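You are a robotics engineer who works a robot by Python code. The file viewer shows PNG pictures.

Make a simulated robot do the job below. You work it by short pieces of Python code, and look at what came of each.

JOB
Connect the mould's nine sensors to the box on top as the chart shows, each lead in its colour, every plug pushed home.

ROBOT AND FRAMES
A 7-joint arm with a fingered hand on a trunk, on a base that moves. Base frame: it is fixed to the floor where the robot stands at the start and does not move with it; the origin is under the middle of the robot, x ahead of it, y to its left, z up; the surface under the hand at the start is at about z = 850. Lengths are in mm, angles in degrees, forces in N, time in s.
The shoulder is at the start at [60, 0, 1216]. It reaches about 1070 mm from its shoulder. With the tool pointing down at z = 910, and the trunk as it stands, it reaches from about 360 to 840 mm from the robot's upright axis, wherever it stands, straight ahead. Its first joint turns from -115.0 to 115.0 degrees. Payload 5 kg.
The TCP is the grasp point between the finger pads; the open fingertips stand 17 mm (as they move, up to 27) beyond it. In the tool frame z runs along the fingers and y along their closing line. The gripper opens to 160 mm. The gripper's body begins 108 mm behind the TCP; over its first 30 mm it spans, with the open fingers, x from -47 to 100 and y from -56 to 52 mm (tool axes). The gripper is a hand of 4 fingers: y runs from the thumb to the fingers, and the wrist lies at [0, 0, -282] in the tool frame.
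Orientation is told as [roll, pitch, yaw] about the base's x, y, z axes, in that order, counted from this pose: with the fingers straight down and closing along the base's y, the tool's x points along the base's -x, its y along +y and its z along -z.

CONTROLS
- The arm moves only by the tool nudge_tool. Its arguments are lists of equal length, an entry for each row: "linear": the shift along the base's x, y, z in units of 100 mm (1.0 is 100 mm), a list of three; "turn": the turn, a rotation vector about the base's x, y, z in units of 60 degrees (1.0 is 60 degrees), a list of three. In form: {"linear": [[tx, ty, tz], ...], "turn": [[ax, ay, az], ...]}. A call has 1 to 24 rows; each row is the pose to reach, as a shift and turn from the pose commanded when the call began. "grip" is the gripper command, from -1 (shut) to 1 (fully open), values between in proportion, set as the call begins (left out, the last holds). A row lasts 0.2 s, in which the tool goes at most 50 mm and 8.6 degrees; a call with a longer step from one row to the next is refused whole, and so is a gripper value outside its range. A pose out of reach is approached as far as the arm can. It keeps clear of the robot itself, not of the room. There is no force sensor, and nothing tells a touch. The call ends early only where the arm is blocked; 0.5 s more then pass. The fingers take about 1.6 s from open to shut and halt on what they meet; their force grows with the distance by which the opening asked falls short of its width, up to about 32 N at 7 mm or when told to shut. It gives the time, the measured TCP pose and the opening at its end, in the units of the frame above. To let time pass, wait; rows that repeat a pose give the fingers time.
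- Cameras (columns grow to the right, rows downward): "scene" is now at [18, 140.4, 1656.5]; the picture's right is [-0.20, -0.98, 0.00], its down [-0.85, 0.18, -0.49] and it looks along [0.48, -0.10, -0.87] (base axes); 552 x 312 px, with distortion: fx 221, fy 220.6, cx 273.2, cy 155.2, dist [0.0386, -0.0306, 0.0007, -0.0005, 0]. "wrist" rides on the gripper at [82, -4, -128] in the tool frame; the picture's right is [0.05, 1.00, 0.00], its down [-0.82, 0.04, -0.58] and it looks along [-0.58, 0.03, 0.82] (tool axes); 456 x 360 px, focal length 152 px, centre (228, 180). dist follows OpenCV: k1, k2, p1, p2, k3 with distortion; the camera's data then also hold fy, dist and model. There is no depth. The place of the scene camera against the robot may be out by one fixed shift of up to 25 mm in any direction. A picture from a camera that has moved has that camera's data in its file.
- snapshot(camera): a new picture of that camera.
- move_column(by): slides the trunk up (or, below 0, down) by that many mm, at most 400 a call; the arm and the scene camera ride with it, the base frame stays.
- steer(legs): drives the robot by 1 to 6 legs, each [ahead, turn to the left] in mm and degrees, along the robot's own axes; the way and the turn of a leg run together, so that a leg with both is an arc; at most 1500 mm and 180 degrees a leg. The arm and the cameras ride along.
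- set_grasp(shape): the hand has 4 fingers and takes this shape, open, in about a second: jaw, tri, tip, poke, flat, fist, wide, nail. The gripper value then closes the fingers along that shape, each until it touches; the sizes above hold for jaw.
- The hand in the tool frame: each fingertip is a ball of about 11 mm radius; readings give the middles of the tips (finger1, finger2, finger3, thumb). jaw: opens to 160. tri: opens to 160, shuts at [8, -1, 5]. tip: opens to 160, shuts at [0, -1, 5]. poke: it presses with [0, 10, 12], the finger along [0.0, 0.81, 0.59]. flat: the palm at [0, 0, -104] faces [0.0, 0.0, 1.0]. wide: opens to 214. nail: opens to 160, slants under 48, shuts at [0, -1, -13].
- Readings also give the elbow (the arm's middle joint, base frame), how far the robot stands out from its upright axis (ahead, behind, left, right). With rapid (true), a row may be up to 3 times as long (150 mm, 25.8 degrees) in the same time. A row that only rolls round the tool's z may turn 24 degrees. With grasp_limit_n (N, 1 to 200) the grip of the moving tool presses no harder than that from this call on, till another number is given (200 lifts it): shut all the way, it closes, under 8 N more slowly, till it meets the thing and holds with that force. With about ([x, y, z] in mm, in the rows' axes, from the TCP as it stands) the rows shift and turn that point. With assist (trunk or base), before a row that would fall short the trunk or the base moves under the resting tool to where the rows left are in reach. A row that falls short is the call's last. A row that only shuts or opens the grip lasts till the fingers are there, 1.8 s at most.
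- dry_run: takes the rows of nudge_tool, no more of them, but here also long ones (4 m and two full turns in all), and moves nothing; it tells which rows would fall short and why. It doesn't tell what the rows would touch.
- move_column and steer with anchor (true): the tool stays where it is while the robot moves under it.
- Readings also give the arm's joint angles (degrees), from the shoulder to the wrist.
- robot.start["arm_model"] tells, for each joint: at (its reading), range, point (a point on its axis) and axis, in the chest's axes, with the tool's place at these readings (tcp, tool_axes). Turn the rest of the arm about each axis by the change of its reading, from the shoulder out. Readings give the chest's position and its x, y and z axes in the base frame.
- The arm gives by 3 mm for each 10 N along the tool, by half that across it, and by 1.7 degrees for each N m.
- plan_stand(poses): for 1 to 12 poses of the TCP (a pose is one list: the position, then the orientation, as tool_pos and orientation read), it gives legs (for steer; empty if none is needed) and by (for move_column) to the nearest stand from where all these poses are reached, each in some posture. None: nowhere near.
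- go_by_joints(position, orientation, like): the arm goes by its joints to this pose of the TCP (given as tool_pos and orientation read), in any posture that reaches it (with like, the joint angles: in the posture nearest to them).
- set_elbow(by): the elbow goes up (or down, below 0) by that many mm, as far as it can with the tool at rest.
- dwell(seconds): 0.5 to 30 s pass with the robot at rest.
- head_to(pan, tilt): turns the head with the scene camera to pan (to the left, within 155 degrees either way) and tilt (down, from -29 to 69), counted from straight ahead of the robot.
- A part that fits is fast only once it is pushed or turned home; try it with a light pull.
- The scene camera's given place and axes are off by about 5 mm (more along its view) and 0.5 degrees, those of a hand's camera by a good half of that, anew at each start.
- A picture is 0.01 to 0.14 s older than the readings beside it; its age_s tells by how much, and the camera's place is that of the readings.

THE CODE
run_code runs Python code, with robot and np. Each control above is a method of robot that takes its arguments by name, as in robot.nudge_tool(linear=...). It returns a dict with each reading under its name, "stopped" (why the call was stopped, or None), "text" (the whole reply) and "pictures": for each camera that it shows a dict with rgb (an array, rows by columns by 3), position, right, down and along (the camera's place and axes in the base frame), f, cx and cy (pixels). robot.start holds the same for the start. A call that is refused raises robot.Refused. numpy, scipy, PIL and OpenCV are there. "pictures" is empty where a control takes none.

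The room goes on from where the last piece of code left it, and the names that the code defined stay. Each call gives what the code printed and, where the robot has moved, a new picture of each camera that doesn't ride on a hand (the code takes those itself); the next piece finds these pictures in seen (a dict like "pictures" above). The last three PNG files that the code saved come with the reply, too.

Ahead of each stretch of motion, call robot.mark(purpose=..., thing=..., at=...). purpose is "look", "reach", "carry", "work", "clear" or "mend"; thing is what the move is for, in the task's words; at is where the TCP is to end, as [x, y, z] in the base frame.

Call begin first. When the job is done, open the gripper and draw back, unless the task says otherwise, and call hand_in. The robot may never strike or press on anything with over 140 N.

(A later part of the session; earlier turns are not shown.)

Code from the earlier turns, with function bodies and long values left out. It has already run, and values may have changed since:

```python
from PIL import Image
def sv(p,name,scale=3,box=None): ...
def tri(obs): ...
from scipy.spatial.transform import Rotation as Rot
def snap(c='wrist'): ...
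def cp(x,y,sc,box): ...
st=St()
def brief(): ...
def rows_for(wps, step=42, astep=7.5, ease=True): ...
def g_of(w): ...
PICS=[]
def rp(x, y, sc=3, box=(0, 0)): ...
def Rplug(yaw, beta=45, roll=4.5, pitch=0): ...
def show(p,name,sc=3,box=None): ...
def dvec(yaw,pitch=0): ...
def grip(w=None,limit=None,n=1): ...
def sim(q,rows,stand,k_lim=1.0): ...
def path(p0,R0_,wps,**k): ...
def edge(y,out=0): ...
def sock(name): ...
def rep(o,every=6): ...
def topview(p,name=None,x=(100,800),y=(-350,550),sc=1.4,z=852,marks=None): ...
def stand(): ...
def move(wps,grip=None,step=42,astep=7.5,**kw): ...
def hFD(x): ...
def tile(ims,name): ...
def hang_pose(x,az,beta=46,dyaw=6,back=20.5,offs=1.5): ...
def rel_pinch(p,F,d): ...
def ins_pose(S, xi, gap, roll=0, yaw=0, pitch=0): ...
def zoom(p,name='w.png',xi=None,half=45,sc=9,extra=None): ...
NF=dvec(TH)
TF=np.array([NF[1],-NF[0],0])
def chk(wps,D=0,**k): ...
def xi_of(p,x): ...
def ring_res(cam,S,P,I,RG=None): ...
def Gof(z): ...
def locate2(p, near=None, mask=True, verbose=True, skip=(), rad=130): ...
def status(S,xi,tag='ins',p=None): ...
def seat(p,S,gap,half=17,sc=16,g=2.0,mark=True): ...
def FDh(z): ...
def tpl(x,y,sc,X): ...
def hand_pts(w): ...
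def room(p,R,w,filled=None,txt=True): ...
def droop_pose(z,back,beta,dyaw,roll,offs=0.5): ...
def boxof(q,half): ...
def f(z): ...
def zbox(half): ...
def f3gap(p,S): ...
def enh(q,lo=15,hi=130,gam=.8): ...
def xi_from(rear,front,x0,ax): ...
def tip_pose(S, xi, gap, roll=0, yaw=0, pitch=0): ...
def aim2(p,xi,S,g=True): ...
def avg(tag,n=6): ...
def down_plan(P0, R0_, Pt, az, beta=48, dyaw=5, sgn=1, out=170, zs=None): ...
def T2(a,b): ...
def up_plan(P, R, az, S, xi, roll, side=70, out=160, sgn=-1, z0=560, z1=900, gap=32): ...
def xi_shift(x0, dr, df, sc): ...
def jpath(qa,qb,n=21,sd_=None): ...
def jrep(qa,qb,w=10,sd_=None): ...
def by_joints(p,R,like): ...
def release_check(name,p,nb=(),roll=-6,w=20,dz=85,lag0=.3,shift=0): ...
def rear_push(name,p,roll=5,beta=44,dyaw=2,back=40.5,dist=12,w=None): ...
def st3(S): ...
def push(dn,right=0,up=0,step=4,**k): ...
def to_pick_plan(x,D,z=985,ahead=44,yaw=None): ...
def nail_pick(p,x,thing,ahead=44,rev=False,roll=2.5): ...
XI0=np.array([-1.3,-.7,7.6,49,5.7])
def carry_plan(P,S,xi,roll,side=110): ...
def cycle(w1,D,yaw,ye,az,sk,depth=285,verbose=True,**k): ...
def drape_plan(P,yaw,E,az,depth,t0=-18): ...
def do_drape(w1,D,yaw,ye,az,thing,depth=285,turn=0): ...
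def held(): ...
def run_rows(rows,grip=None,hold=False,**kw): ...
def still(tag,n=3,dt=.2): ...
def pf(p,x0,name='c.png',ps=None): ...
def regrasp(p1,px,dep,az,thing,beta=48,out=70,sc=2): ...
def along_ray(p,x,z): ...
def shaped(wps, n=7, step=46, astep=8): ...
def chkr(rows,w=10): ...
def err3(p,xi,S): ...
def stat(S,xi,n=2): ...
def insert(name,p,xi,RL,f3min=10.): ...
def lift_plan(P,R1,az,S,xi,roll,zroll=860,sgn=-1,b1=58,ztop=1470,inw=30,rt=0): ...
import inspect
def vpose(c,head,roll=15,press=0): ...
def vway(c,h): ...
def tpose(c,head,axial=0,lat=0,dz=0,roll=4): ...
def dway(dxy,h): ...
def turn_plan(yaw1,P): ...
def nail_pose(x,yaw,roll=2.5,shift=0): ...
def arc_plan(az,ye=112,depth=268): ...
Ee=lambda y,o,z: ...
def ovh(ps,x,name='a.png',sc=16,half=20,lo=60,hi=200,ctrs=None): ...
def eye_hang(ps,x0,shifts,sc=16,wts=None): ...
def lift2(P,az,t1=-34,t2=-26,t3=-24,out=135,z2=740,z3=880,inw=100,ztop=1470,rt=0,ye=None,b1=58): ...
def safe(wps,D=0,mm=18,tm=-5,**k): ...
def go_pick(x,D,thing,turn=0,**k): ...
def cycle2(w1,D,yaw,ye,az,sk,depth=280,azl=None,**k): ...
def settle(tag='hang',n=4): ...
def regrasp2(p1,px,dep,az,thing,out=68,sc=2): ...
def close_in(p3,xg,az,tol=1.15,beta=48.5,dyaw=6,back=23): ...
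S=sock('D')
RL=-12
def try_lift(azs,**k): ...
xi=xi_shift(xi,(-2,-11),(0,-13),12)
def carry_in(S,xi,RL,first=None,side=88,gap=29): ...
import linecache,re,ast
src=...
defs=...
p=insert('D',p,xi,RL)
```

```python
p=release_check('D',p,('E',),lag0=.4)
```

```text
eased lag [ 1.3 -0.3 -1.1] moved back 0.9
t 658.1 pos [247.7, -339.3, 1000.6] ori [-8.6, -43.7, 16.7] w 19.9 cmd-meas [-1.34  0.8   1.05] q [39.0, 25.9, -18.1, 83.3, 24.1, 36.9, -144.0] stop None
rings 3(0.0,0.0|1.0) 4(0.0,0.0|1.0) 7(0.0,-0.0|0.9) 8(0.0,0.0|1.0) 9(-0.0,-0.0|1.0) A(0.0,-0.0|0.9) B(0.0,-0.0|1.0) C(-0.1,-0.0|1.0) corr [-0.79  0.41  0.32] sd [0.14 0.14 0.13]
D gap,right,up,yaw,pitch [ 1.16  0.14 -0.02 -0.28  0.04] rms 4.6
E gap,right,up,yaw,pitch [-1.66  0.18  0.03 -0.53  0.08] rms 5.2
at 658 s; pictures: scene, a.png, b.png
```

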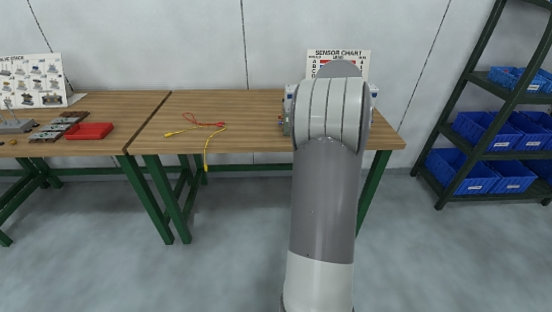

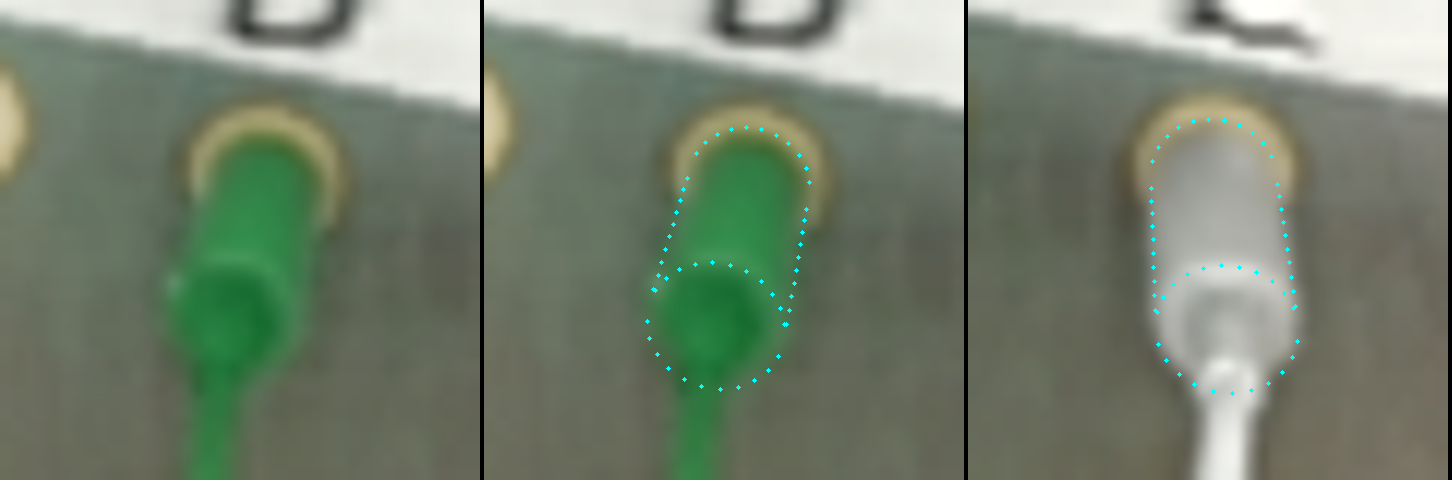

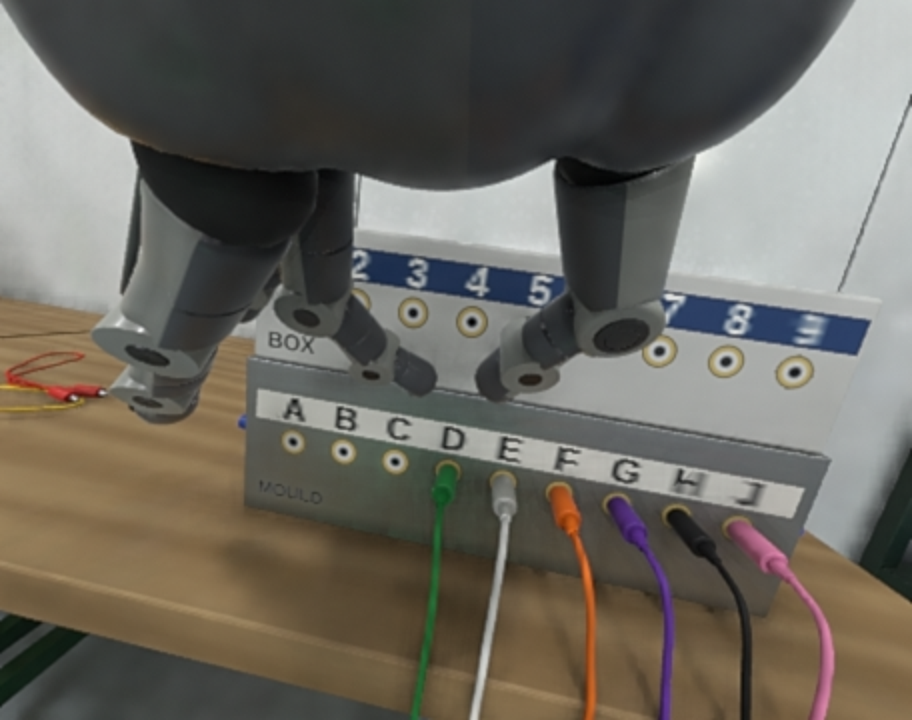

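```python
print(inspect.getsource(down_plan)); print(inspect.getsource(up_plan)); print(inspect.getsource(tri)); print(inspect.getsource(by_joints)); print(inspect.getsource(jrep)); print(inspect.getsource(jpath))
qc=[q for q in PICS if q['tag']=='carry'][-1]; s=snap('scene'); sv(s,'a.png',12,box=(175,110,245,185)); show(qc,'b.png',8,box=(290,240,380,330))
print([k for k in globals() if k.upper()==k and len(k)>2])
```

```text
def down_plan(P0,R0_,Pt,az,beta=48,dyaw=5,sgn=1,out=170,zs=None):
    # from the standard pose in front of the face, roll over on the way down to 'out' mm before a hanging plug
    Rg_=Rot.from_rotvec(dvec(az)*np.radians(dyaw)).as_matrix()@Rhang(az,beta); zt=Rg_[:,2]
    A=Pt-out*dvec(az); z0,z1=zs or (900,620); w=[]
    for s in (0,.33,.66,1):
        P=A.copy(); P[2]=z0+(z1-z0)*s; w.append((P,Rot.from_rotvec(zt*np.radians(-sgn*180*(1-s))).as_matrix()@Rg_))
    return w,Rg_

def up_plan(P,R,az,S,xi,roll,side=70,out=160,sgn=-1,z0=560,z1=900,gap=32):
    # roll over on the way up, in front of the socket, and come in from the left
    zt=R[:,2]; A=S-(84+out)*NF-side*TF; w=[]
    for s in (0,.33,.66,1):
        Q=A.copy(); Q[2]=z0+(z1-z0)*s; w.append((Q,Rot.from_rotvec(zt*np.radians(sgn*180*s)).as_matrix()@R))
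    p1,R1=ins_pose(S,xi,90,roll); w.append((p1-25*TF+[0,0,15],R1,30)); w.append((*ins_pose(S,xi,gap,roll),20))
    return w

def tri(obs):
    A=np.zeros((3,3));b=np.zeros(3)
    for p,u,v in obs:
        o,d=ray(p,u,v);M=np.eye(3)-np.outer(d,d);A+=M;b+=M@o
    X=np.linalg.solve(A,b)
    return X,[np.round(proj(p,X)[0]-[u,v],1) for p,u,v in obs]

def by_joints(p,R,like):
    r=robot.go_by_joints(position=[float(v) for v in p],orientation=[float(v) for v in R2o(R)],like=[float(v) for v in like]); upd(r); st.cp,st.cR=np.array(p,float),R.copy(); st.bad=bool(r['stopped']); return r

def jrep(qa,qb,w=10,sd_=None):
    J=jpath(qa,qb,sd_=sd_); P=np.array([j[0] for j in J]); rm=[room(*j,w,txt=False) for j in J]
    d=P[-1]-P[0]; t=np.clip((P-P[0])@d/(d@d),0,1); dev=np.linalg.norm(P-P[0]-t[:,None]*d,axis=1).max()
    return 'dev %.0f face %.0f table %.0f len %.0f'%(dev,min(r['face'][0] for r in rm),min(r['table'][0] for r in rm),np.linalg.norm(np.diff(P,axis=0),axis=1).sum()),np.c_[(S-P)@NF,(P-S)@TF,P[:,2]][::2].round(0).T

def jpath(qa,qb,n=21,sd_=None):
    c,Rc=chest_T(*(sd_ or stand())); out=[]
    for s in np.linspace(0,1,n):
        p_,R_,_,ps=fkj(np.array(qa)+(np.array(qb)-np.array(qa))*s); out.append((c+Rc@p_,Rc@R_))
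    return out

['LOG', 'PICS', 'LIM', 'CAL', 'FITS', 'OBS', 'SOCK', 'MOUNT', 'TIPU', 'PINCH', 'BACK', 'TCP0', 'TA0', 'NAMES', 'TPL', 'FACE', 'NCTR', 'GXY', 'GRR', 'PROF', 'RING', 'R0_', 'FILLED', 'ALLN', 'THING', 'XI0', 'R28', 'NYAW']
at 658 s; pictures: a.png, b.png
```

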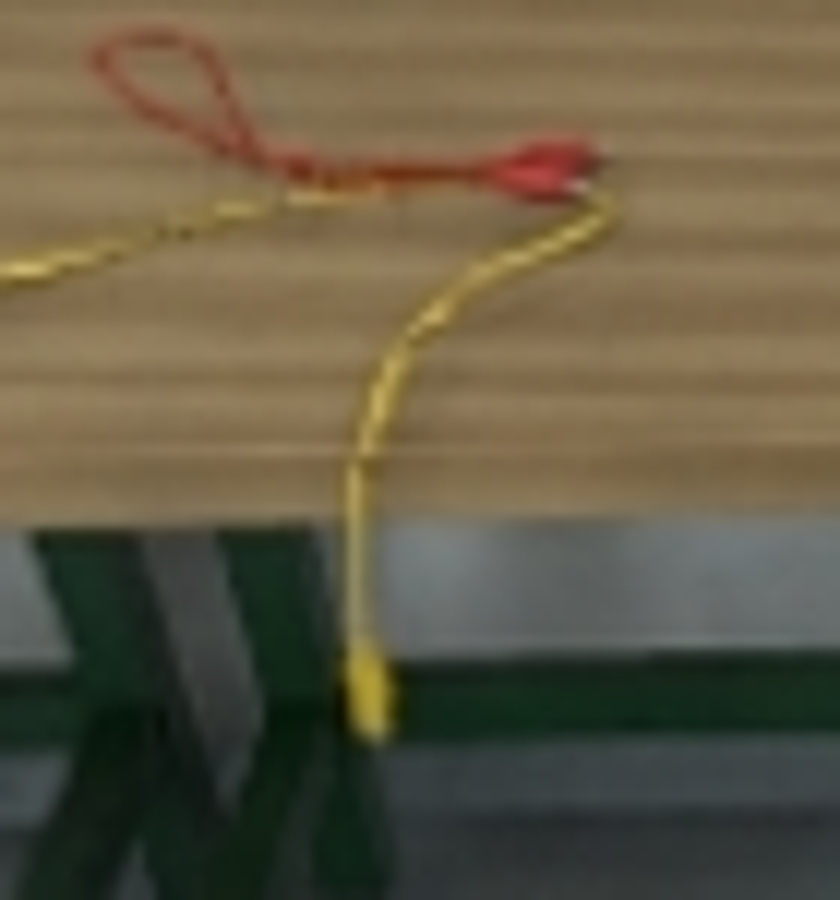

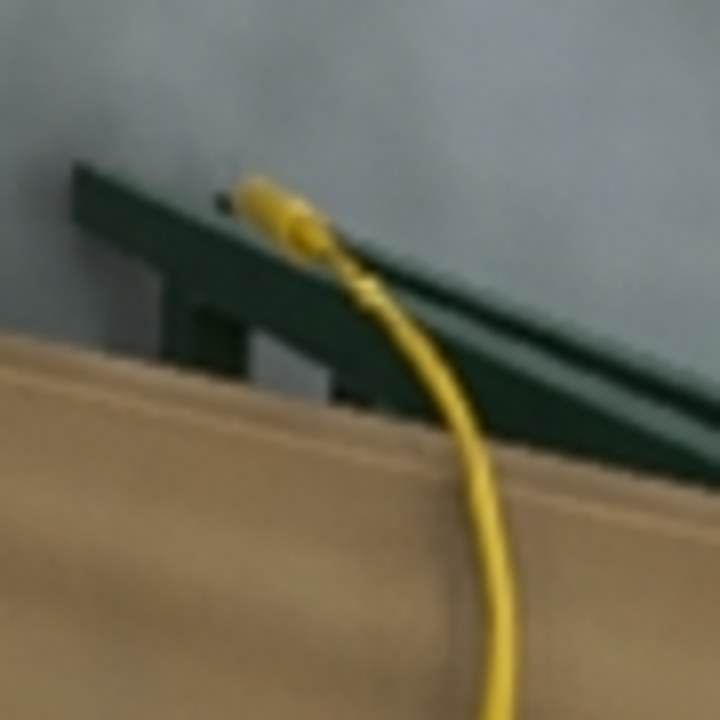

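```python
def sfix(s):
    r=dict(s); r['position']=np.array(s['position'])+np.array([-4,11,-3.]); return r   # rough fixed shift of the head camera at this heading
u,v=rp(275,210,8,(290,240)); us,vs=cp(372,698,12,(175,110))
X,res=tri([(qc['cam'],u,v),(sfix(s),us,vs)]); print(X,res,(X[:2]-edge(X[1]))@NF[:2])
xy,r=pf(qc,[*X,0,0]); print(xy,r)
xy=np.r_[X,-8,-3]
for az in (0,7,14,21,28):
    gp,gR=hang_pose(xy,az,beta=48.5,dyaw=6,back=23,offs=.7); print(az,room(gp,gR,30))
```

```text
[120.81 171.09 754.78] [array([0.4, 0.1]), array([-0.1, -0.1])] -30.77462978461581
[122.93 172.92 750.22   1.76  -0.78] 6.663881993126256
0 face 259.0 f1; table 15.7 f1; plug 407.6 f1; cord 397.4 f1;
7 face 253.5 f1; table 1.1 f1; plug 405.7 f1; cord 396.9 f1;
14 face 250.4 f1; table -10.5 f1; plug 406.1 f1; cord 397.7 f3;
21 face 250.0 f1; table -12.0 f1K; plug 408.8 f1; cord 395.0 f3;
28 face 245.7 f3; table -12.0 f1K; plug 408.2 f3; cord 394.7 f3;
at 658 s; pictures: c.png
```

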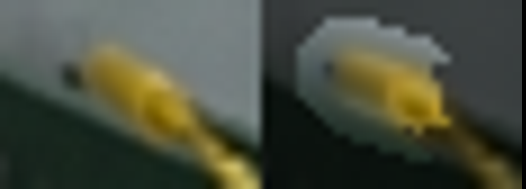

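```python
def roll_path(pts,R0_,R1,sgn,fr=None):
    # positions pts; orientation goes from R0_ to R1: tool z swings straight, the roll about it turns in the direction sgn
    z0,z1=R0_[:,2],R1[:,2]; ax=np.cross(z0,z1); ang=np.arctan2(np.linalg.norm(ax),z0@z1); ax=ax/max(np.linalg.norm(ax),1e-9)
    Rm=Rot.from_rotvec(ax*ang).as_matrix()@R0_; M=Rm.T@R1; ro=np.arctan2(M[1,0],M[0,0])
    if sgn and np.sign(ro)!=sgn: ro+=sgn*2*np.pi
    fr=fr or list(np.linspace(0,1,len(pts)+1)[1:])
    return [(np.array(P,float),Rot.from_rotvec(ax*ang*s).as_matrix()@R0_@Rot.from_euler('z',ro*s).as_matrix()) for P,s in zip(pts,fr)]
def rmin(rows,w=30):
    rm=[room(*r_,w,txt=False) for r_ in rows]; return {k:(float(min(r[k] for r in rm)[0]),min(r[k] for r in rm)[1]) for k in rm[0]}
xy=np.r_[X,-3,-2]
for az in (-6,0):
    gp,gR=hang_pose(xy,az,beta=48.5,dyaw=6,back=23,offs=.7); a=dvec(az)
    w=roll_path([st.cp-75*NF-30*TF+[0,0,15],(70,-170,1000),(20,0,930),(10,130,830),gp-75*a+[0,0,0]],st.cR,gR,1,fr=[.08,.35,.68,.95,1])
    rows=rows_for(w+[(gp,gR)],46,8); o=sim(st.r['joint angles'],rows,stand()); print(az,len(rows),rep(o),rmin(rows))
    print([tuple(e[0].round(0).astype(int).tolist()) for e in o[::5]])
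    w2=roll_path([gp-70*a+[0,0,30],gp-95*a+[0,0,130],(45,170,1000),(70,180,1120),(130,190,1220)],gR,Rplug(26,62,0),-1,fr=[0,.12,.45,.78,1])+[(np.array([225,195,1480.]),Rplug(26,90,0),30)]
    r2=path(gp,gR,w2); o2=sim(o[-1][0],r2,stand()); print('  lift',len(r2),rep(o2),'q4min %d'%min(e[0][3] for e in o2),rmin(r2,10))
    o3=sim(o2[-1][0],path(*w2[-1][:2],carry_plan(w2[-1][0],sock('C'),XI0,RL)),stand()); print('  carry',rep(o3))
```

```text
-6 28 maxerr 0  min|q6| 26  maxstep 18  q4max 115 q1 -39..35 q5 -46..23 q7 -135..141 end [-24.  57. -38.  71. -18.  46. 135.] {'face': (62.0, 'f3'), 'table': (28.7, 'thumbM'), 'plug': (92.0, 'thumb'), 'cord': (89.4, 'thumb')}
[(35, 20, -21, 91, 23, 35, -135), (3, 6, -38, 109, -3, 26, -63), (-18, 4, -41, 115, -40, 31, 19), (-31, 13, -42, 112, -46, 37, 74), (-37, 30, -44, 104, -35, 38, 114), (-34, 53, -41, 83, -19, 43, 141)]
  lift 40 maxerr 14  min|q6| 34  maxstep 18  q4max 92 q1 -36..10 q5 -48..-19 q7 -89..139 end [ 10.  43.   4.  13. -28.  39. -88.] q4min 13 {'face': (302.9, 'f1'), 'table': (51.1, 'f1'), 'plug': (445.9, 'f1'), 'cord': (432.9, 'f1')}
  carry maxerr 0  min|q6| 9  maxstep 17  q4max 111 q1 11..46 q5 -34..33 q7 -147..-75 end [  46.   25.   -2.   98.   32.   11. -147.]
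0 28 maxerr 0  min|q6| 26  maxstep 17  q4max 116 q1 -37..35 q5 -46..24 q7 -136..141 end [-22.  54. -34.  76. -21.  39. 134.] {'face': (62.5, 'f3'), 'table': (20.5, 'f1'), 'plug': (92.0, 'thumb'), 'cord': (89.4, 'thumb')}
[(35, 20, -21, 91, 24, 35, -136), (6, 6, -36, 109, -1, 27, -67), (-13, 3, -38, 115, -37, 29, 14), (-26, 11, -38, 114, -46, 34, 72), (-35, 27, -41, 106, -37, 34, 114), (-32, 49, -38, 89, -22, 35, 141)]
  lift 40 maxerr 14  min|q6| 34  maxstep 18  q4max 94 q1 -34..10 q5 -49..-22 q7 -89..138 end [ 10.  43.   6.  13. -30.  39. -88.] q4min 13 {'face': (295.8, 'f1'), 'table': (41.8, 'f1'), 'plug': (440.8, 'f1'), 'cord': (428.6, 'f1')}
  carry maxerr 0  min|q6| 9  maxstep 17  q4max 111 q1 11..47 q5 -34..30 q7 -145..-75 end [  47.   25.   -1.   98.   30.   11. -145.]
at 658 s; pictures: none, as the robot has not moved
```

```python
AZ=-3; gp,gR=hang_pose(xy,AZ,beta=48.5,dyaw=6,back=23,offs=.7); a=dvec(AZ)
w=roll_path([st.cp-75*NF-30*TF+[0,0,15],(70,-170,1000),(20,0,930),(10,130,830),gp-75*a+[0,0,0]],st.cR,gR,1,fr=[.08,.35,.68,.95,1])
if safe(w,mm=25,tm=15,step=46,astep=8):
    robot.mark(purpose='reach',thing='yellow plug',at=list(gp))
    move(w,step=46,astep=8,grip=g_of(30),grasp_limit_n=200); brief()
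    p2=avg('pre',3); show(p2,'a.png',2); x2,r=pf(p2,xy); print(x2,r)
```

```text
26 rows maxerr 0  min|q6| 26  maxstep 18  q4max 115 q1 -38..35 q5 -46..23 q7 -135..142 end [-33.  51. -40.  86. -21.  39. 142.] clear mould 59 table 98 OK
t 664.3 pos [42.9, 174.4, 769.8] ori [10.3, 38.3, -176.5] w 30.7 cmd-meas [-0.67  0.45 -1.56] q [-34.9, 51.5, -42.7, 86.3, -16.7, 38.8, 138.8] stop None
[122.27 169.48 758.57  -3.83  -0.25] 4.744676494360811
at 664 s; pictures: scene, a.png, c.png
```

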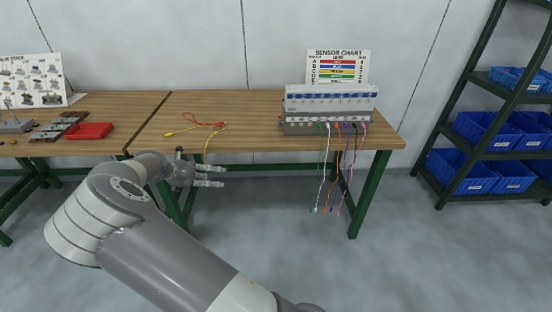

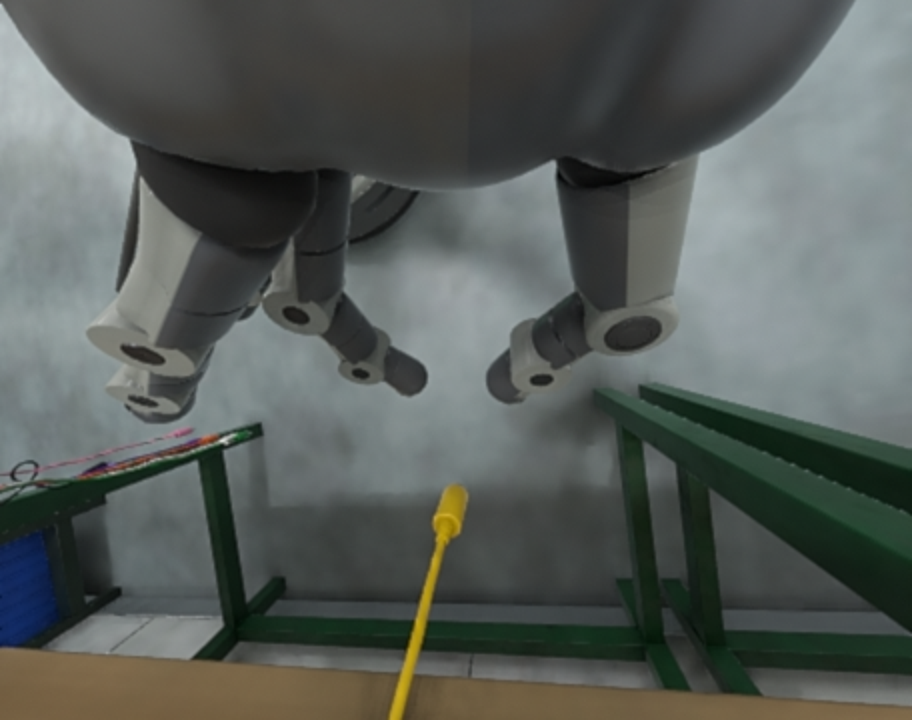

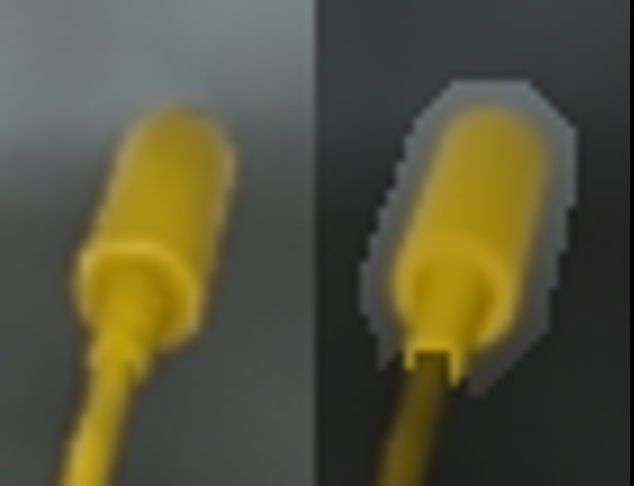

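```python
def second_view(p2,x2,az,back=17):
    gp,gR=hang_pose(x2,az,beta=48.5,dyaw=6,back=23,offs=.7); off=st.cp-p2['meas']; print(room(gp,gR,30))
    move([(gp+off-back*dvec(az),gR,14)]); p3=avg('pre2',3)
    x3,r=pf(p3,x2); print('view3',x3,round(r,1))
    x23,r=pf(p3,x2,ps=[p2,p3]); print('2+3  ',x23,round(r,1)); ovh([p2,p3],x23,lo=10,hi=200); return p3,x3,x23
p3,x3,x23=second_view(p2,x2,AZ); brief()
```

```text
face 259.7 f1; table 24.9 f1; plug 406.2 f1; cord 394.8 f1;
view3 [122.61 168.57 756.81  -5.75  -0.33] 5.5
2+3   [122.3  169.39 758.61  -4.27  -0.21] 5.2
t 665.7 pos [102.7, 168.9, 769.5] ori [8.2, 37.5, -177.8] w 30.7 cmd-meas [-0.82  1.28  0.55] q [-25.4, 53.9, -38.6, 77.8, -14.3, 39.7, 132.6] stop None
at 666 s; pictures: scene, c.png, a.png
```

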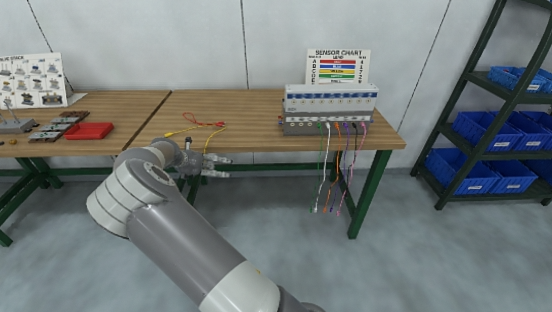

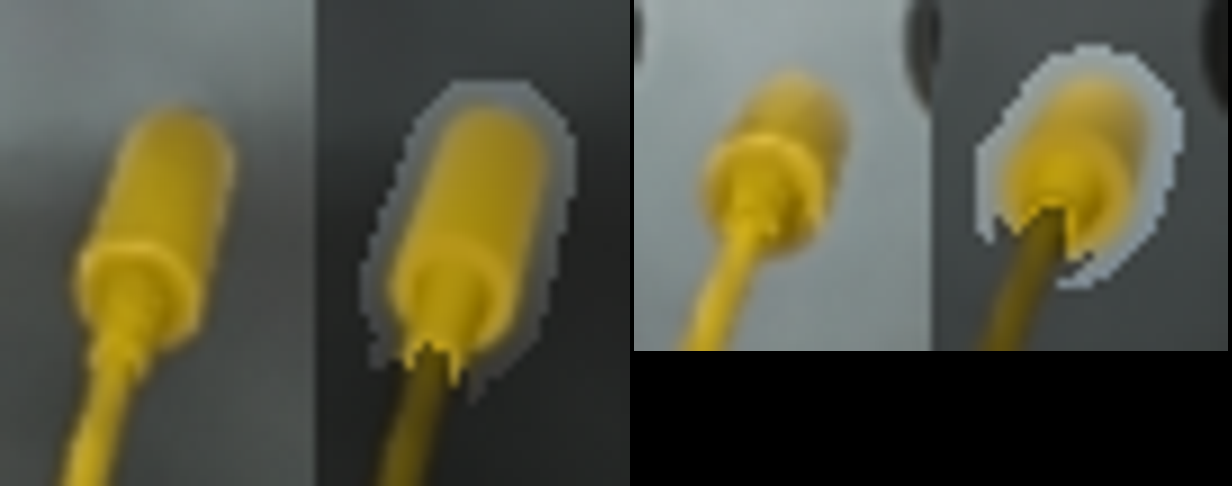

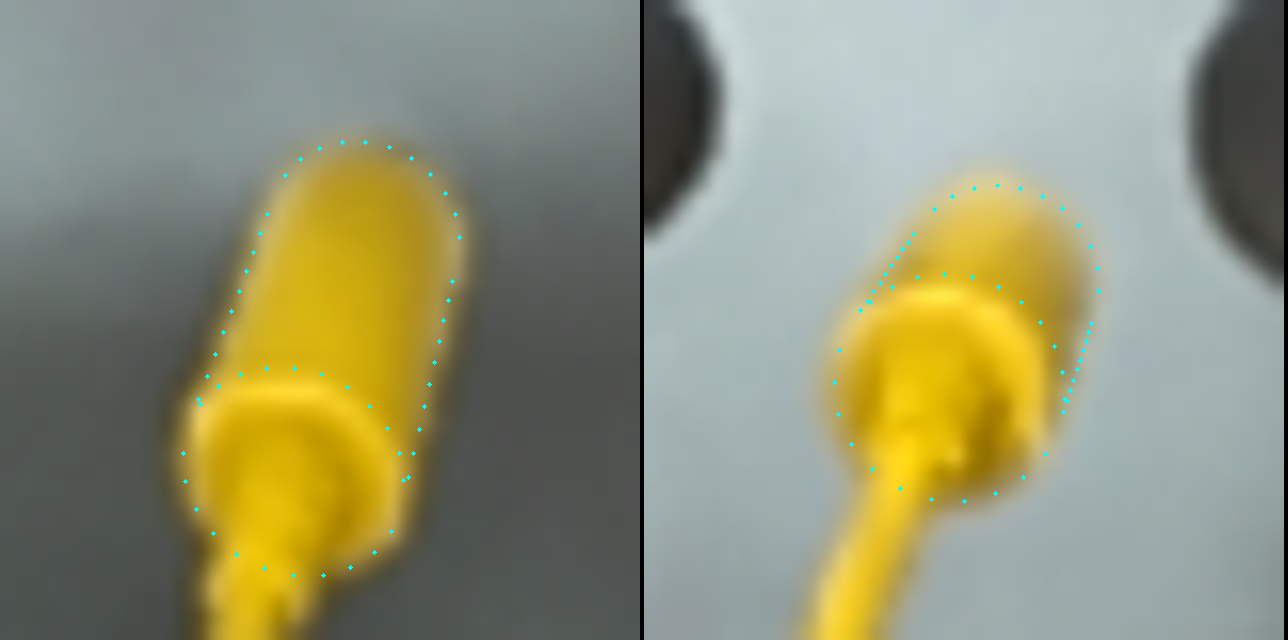

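```python
xg=along_ray(p3,x3,758.6); xg[3:]=[-4.6,-.3]; p5,x4,xi=close_in(p3,xg,AZ)
```

```text
[122.16 168.95 758.6   -8.4    1.38] {'back': 23.5, 'pinch_left': -1.1, 'pinch_up': 2.6, 'beta': 44.7, 'dyaw': 7.5}
[123.05 168.88 758.6   -7.22   0.93] {'back': 21.4, 'pinch_left': 0.1, 'pinch_up': 0.0, 'beta': 45.9, 'dyaw': 7.2}
NOT CLOSED
at 667 s; pictures: scene, c.png, a.png
```

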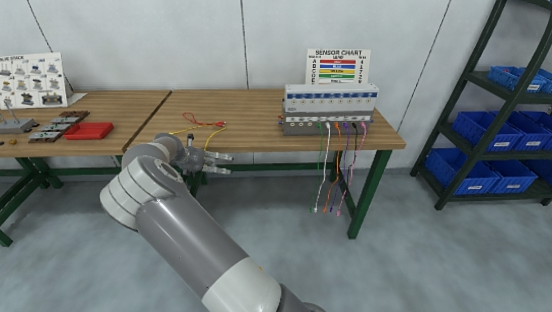

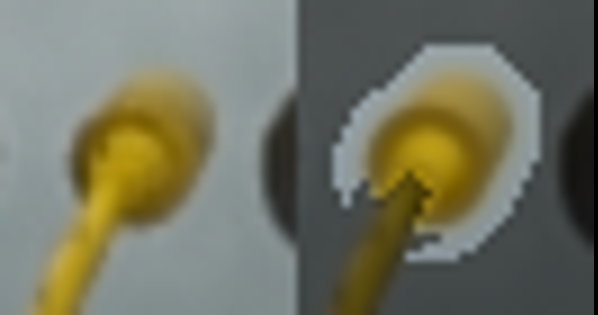

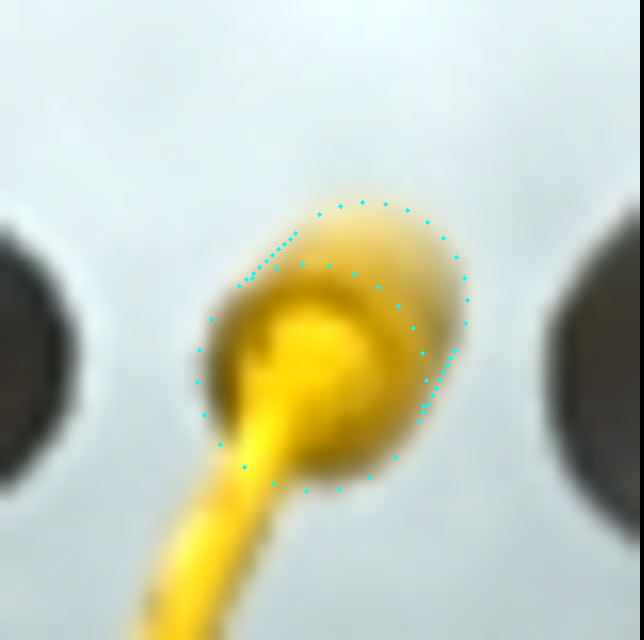

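```python
def squeeze(p4,x4,tilt):
    rpn=rel_pinch(p4,*hFD(x4)); grip(limit=200); brief(); p5=avg('held',3); t=st.r['fingertips']; print(t,'apart',round(t[1][1]-t[3][1],1))
    xi=xi_of(p4,np.r_[x4[:3],(x4[3:]+tilt)/2]); xi[1]+=(t[1][1]+t[3][1])/2-(p4['tips'][1][1]+p4['tips'][3][1])/2+rpn['pinch_left']; print(xi)
    tile([zoom(enh(p4,10,200),None,half=25,sc=12),zoom(enh(p5,10,200),None,xi,half=25,sc=12)],'a.png'); return p5,xi
p5,xi=squeeze(p5,x4,xg[3:])
```

```text
t 668.6 pos [121.6, 168.0, 770.4] ori [8.3, 36.6, -177.7] w 11.3 cmd-meas [-1.5   0.85  1.6 ] q [-22.1, 55.0, -37.0, 73.7, -14.0, 42.3, 129.4] stop None
[[29.8, 118.6, -10.1], [-0.4, 14.1, 5.3], [-29.2, 116.0, -6.8], [0.0, -16.3, 4.1]] apart 30.4
[-1.05 -1.31  6.44 47.22  6.68]
at 669 s; pictures: scene, a.png
```

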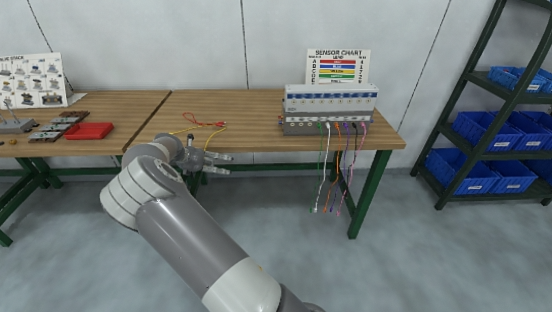

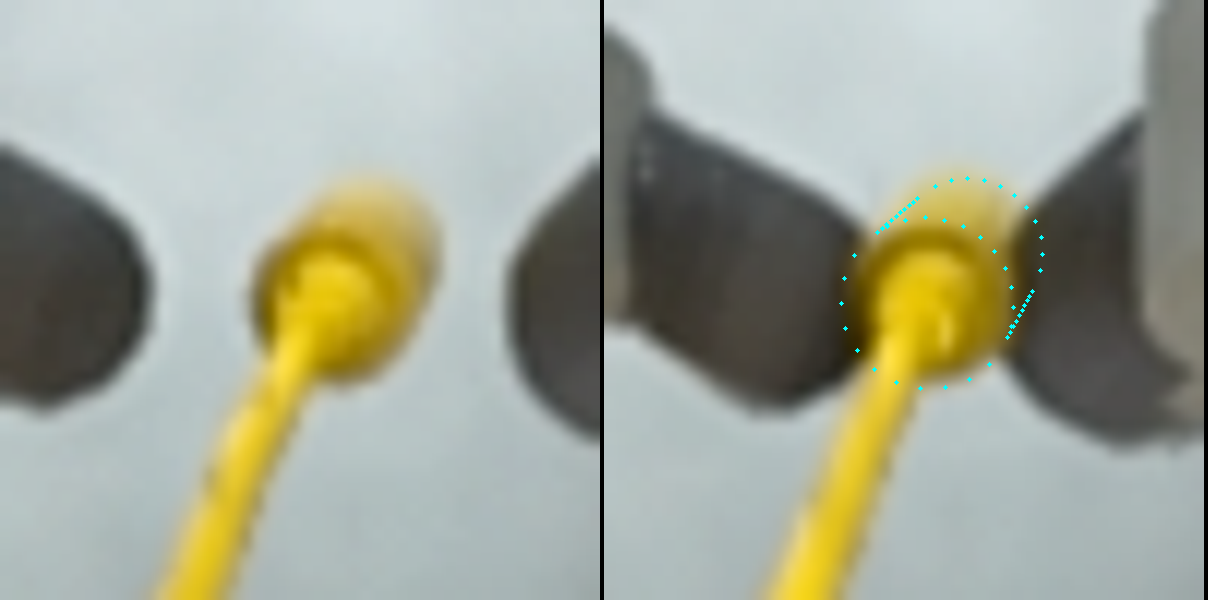

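```python
S=sock('C'); a=dvec(AZ); gp=st.cp.copy()
w2=roll_path([gp-45*a+[0,0,35],gp-62*a+[0,0,140],(90,168,1000),(160,168,1080),(235,168,1160)],st.cR,Rplug(28,56,0),-1,fr=[0,.1,.42,.74,1])
rows=rows_for(w2); print(rmin(rows,10))
if safe(w2,tm=5):
    robot.mark(purpose='carry',thing='yellow plug',at=list(ins_pose(S,xi,28,RL)[0]))
    move(w2,hold=True); brief()
    p=avg('lift',2); s=snap('scene'); sv(s,'a.png',5,box=(100,40,330,200)); show(p,'b.png',2)
```

```text
{'face': (284.4, 'thumbP'), 'table': (30.9, 'f1'), 'plug': (433.8, 'f1'), 'cord': (422.8, 'f1')}
30 rows maxerr 0  min|q6| 39  maxstep 10  q4max 83 q1 -30..21 q5 -35..-15 q7 -91..131 end [ 21.  36.  17.  50. -31.  46. -91.] clear mould 245 table 40 OK
t 675.7 pos [233.8, 167.4, 1160.1] ori [0.0, -56.1, 27.6] w 11.4 cmd-meas [ 1.2  0.6 -0.1] q [21.2, 35.6, 16.4, 50.8, -30.8, 45.6, -90.5] stop None
at 676 s; pictures: scene, a.png, b.png
```

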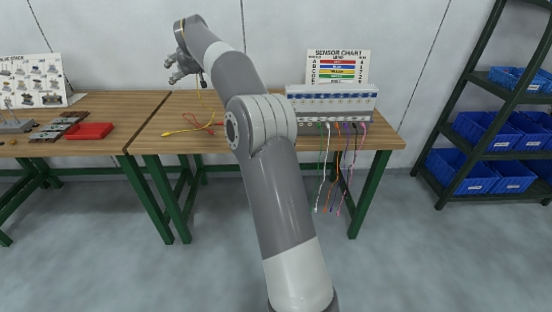

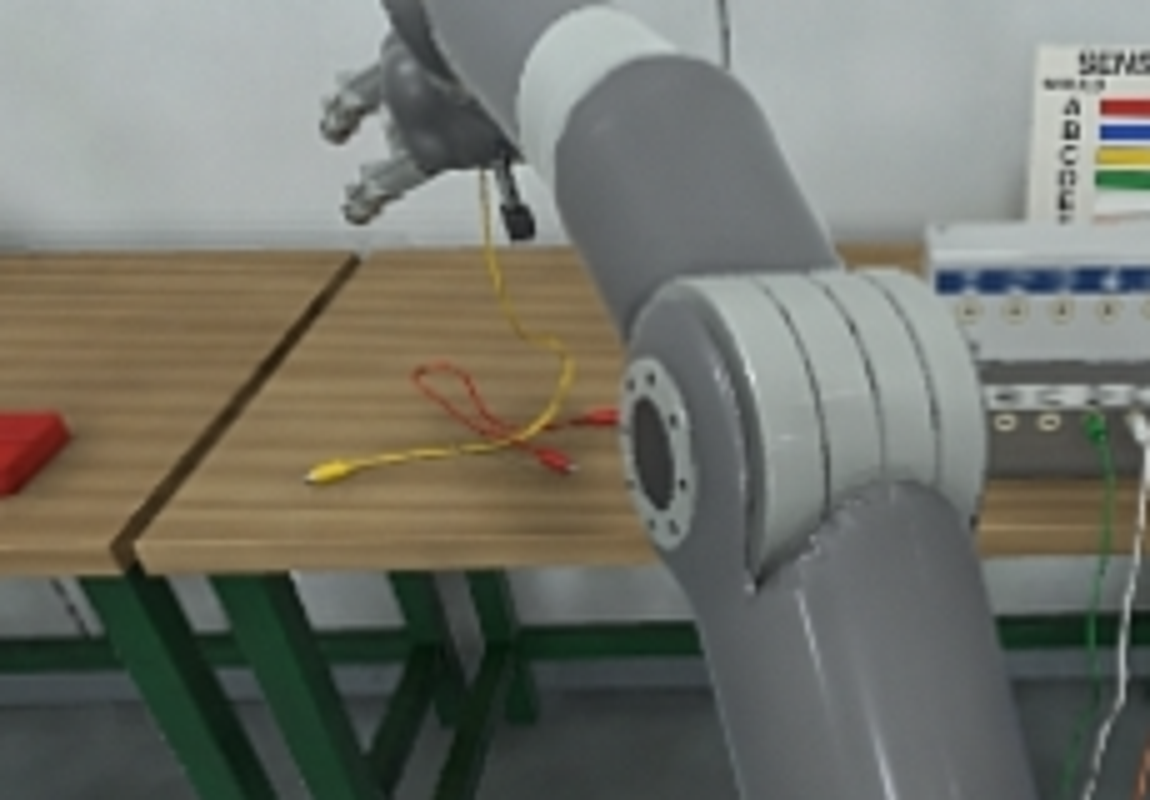

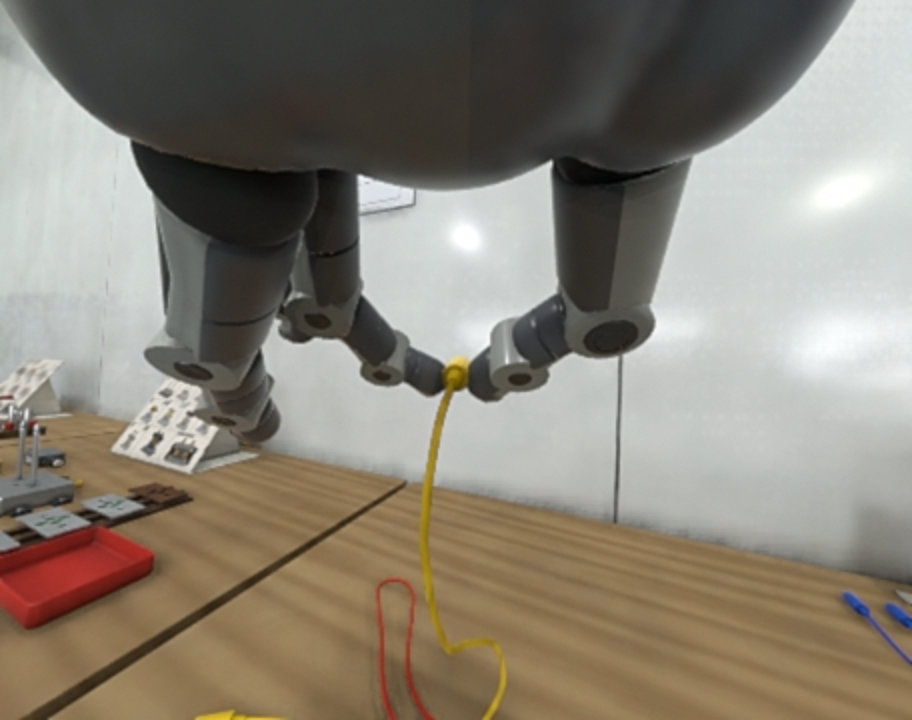

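```python
w=[(np.array([200,205,1320.]),Rplug(28,76,0),30),(np.array([178,200,1480.]),Rplug(26,92,0),24)]
o=chk(w); print(min(e[0][3] for e in o))
if min(e[0][3] for e in o)>19:
    move(w,hold=True); brief()
    p=avg('top',3); s=snap('scene'); sv(s,'a.png',5,box=(100,40,330,200)); zoom(enh(p,10,230),'c.png',xi,half=25,sc=12)
```

```text
13 rows maxerr 0  min|q6| 29  maxstep 4  q4max 53 q1 9..21 q5 -41..-31 q7 -89..-71 end [  9.  30.   6.  35. -41.  30. -71.] clear mould 292 table 304
35.47200692424842
t 679.3 pos [174.8, 199.7, 1479.8] ori [-178.1, -87.8, -156.1] w 11.4 cmd-meas [3.2 0.3 0.2] q [8.2, 29.1, 4.8, 36.9, -40.8, 29.0, -69.5] stop None
at 680 s; pictures: scene, a.png, c.png
```

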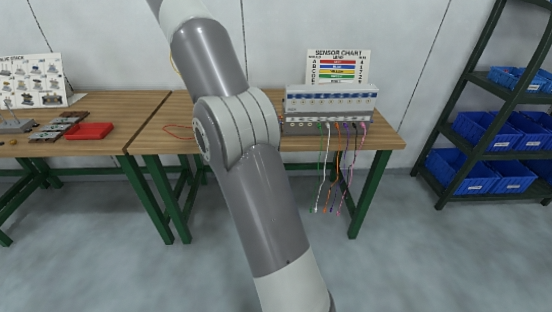

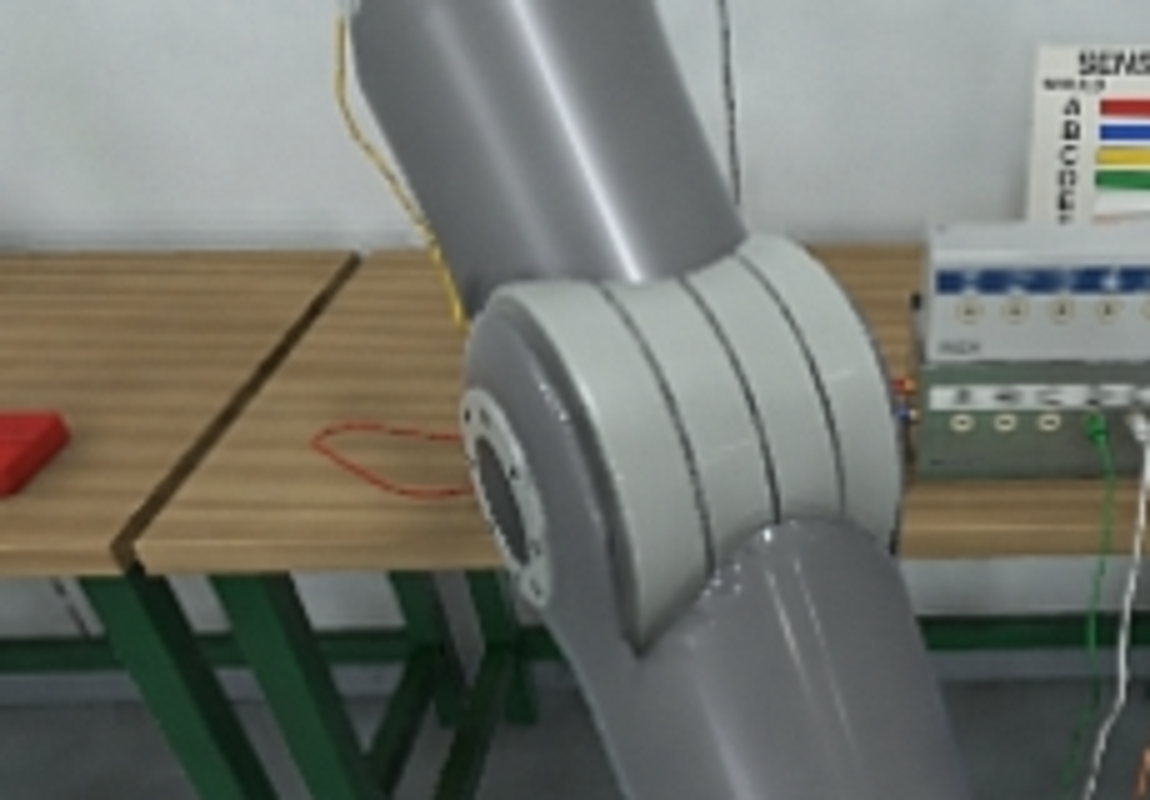

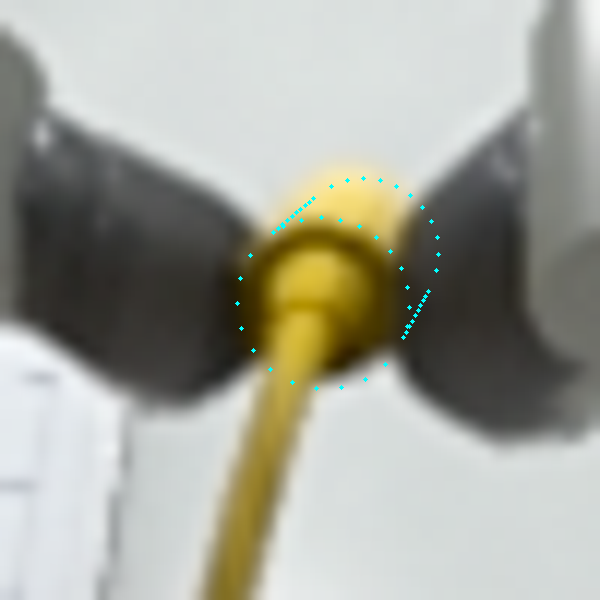

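```python
xi=xi_shift(xi,(-3,-2),(-9,-14),12); print(xi)
rows=shaped([(np.array([150,-40,1485.]),Rplug(18,88,0),30)],n=5); chkr(rows); run_rows(rows,hold=True); brief()
s=snap('scene'); sv(s,'a.png',5,box=(100,10,330,200)); topview(sfix(s),'b.png',x=(50,550),y=(-150,480),sc=1.6)
```

```text
[-1.46 -0.85  6.17 44.73  5.25]
13 rows maxerr 0  min|q6| 23  maxstep 5  q4max 67 q1 9..36 q5 -40..-12 q7 -91..-69 end [ 36.   5.  13.  67. -12.  23. -91.] {'face': (np.float64(409.5), 'body'), 'table': (np.float64(522.1), 'body'), 'plug': (np.float64(574.4), 'body'), 'cord': (np.float64(574.1), 'body')}
t 685.3 pos [149.0, -39.6, 1483.9] ori [2.0, -88.1, 16.1] w 11.3 cmd-meas [ 1.  -0.4  1.1] q [35.5, 4.6, 12.0, 67.6, -11.5, 23.1, -91.3] stop None
at 686 s; pictures: scene, a.png, b.png
```

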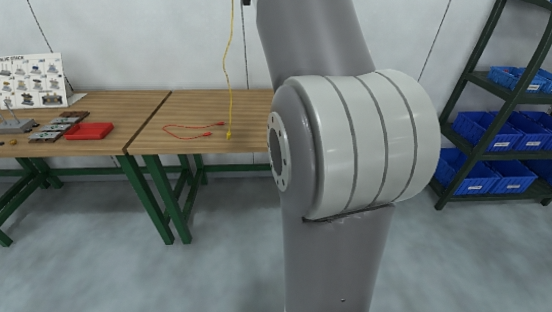

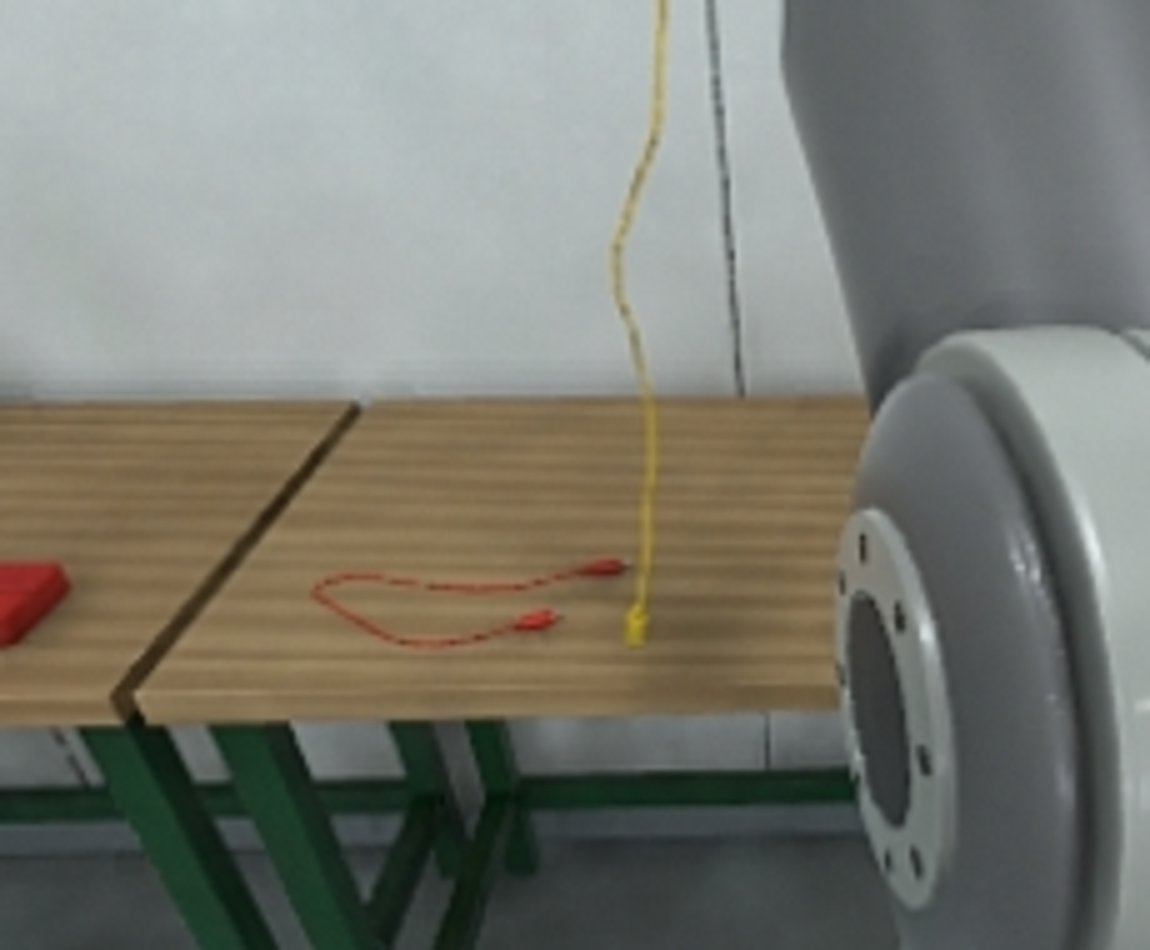

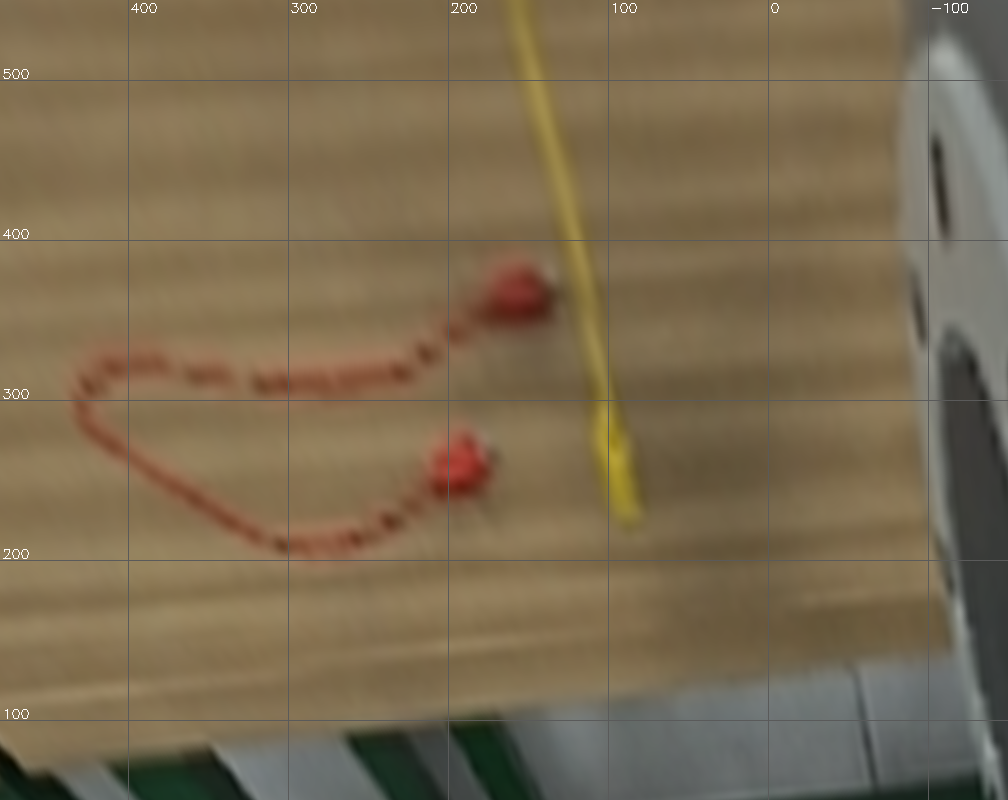

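```python
Qa=S-140*NF-165*TF; Qa[2]=1465; Qb=S-145*NF-115*TF; Qb[2]=1290
p=carry_in(S,xi,RL,[(Qa,Rplug(15,84,0)),(Qb,Rplug(11,68,0))])
```

```text
13 rows maxerr 0  min|q6| 23  maxstep 4  q4max 92 q1 36..47 q5 -10..14 q7 -119..-93 end [  47.   -4.    5.   92.   12.   30. -119.] {'face': (np.float64(247.5), 'thumb'), 'table': (np.float64(406.7), 'f1'), 'plug': (np.float64(396.1), 'thumb'), 'cord': (np.float64(398.0), 'thumb')}
21 rows maxerr 0  min|q6| 12  maxstep 3  q4max 109 q1 44..48 q5 3..12 q7 -121..-115 end [  48.   27.    1.   94.    3.   17. -121.] {'face': (np.float64(29.7), 'f3'), 'table': (np.float64(14.0), 'f1'), 'plug': (np.float64(17.0), 'thumb'), 'cord': (np.float64(11.9), 'thumb')}
t 696.0 pos [237.4, -301.1, 917.9] ori [-16.3, -42.6, 23.4] w 11.7 cmd-meas [ 0.18  0.86 -0.4 ] q [50.7, 26.6, 4.9, 94.0, -2.2, 17.0, -117.0] stop None
rings 3(0.1,-0.1|0.8) 6(0.0,-0.0|1.0) 7(0.0,0.0|1.0) 8(-0.0,0.0|1.0) B(-0.5,0.6|0.2) corr [-0.47  0.09 -0.12] sd [0.52 0.28 0.28]
{'gap': 29.8, 'tip_right': -0.25, 'tip_up': -0.2, 'yaw': 0.0, 'pitch': 0.2} lag n,t,z [0.8 0.2 0.3] w 11.7 [-0.4, 14.1, 5.3] [0.1, -16.9, 2.6] dR [-0.   -0.17  0.04]
at 697 s; pictures: scene, a.png, b.png
```

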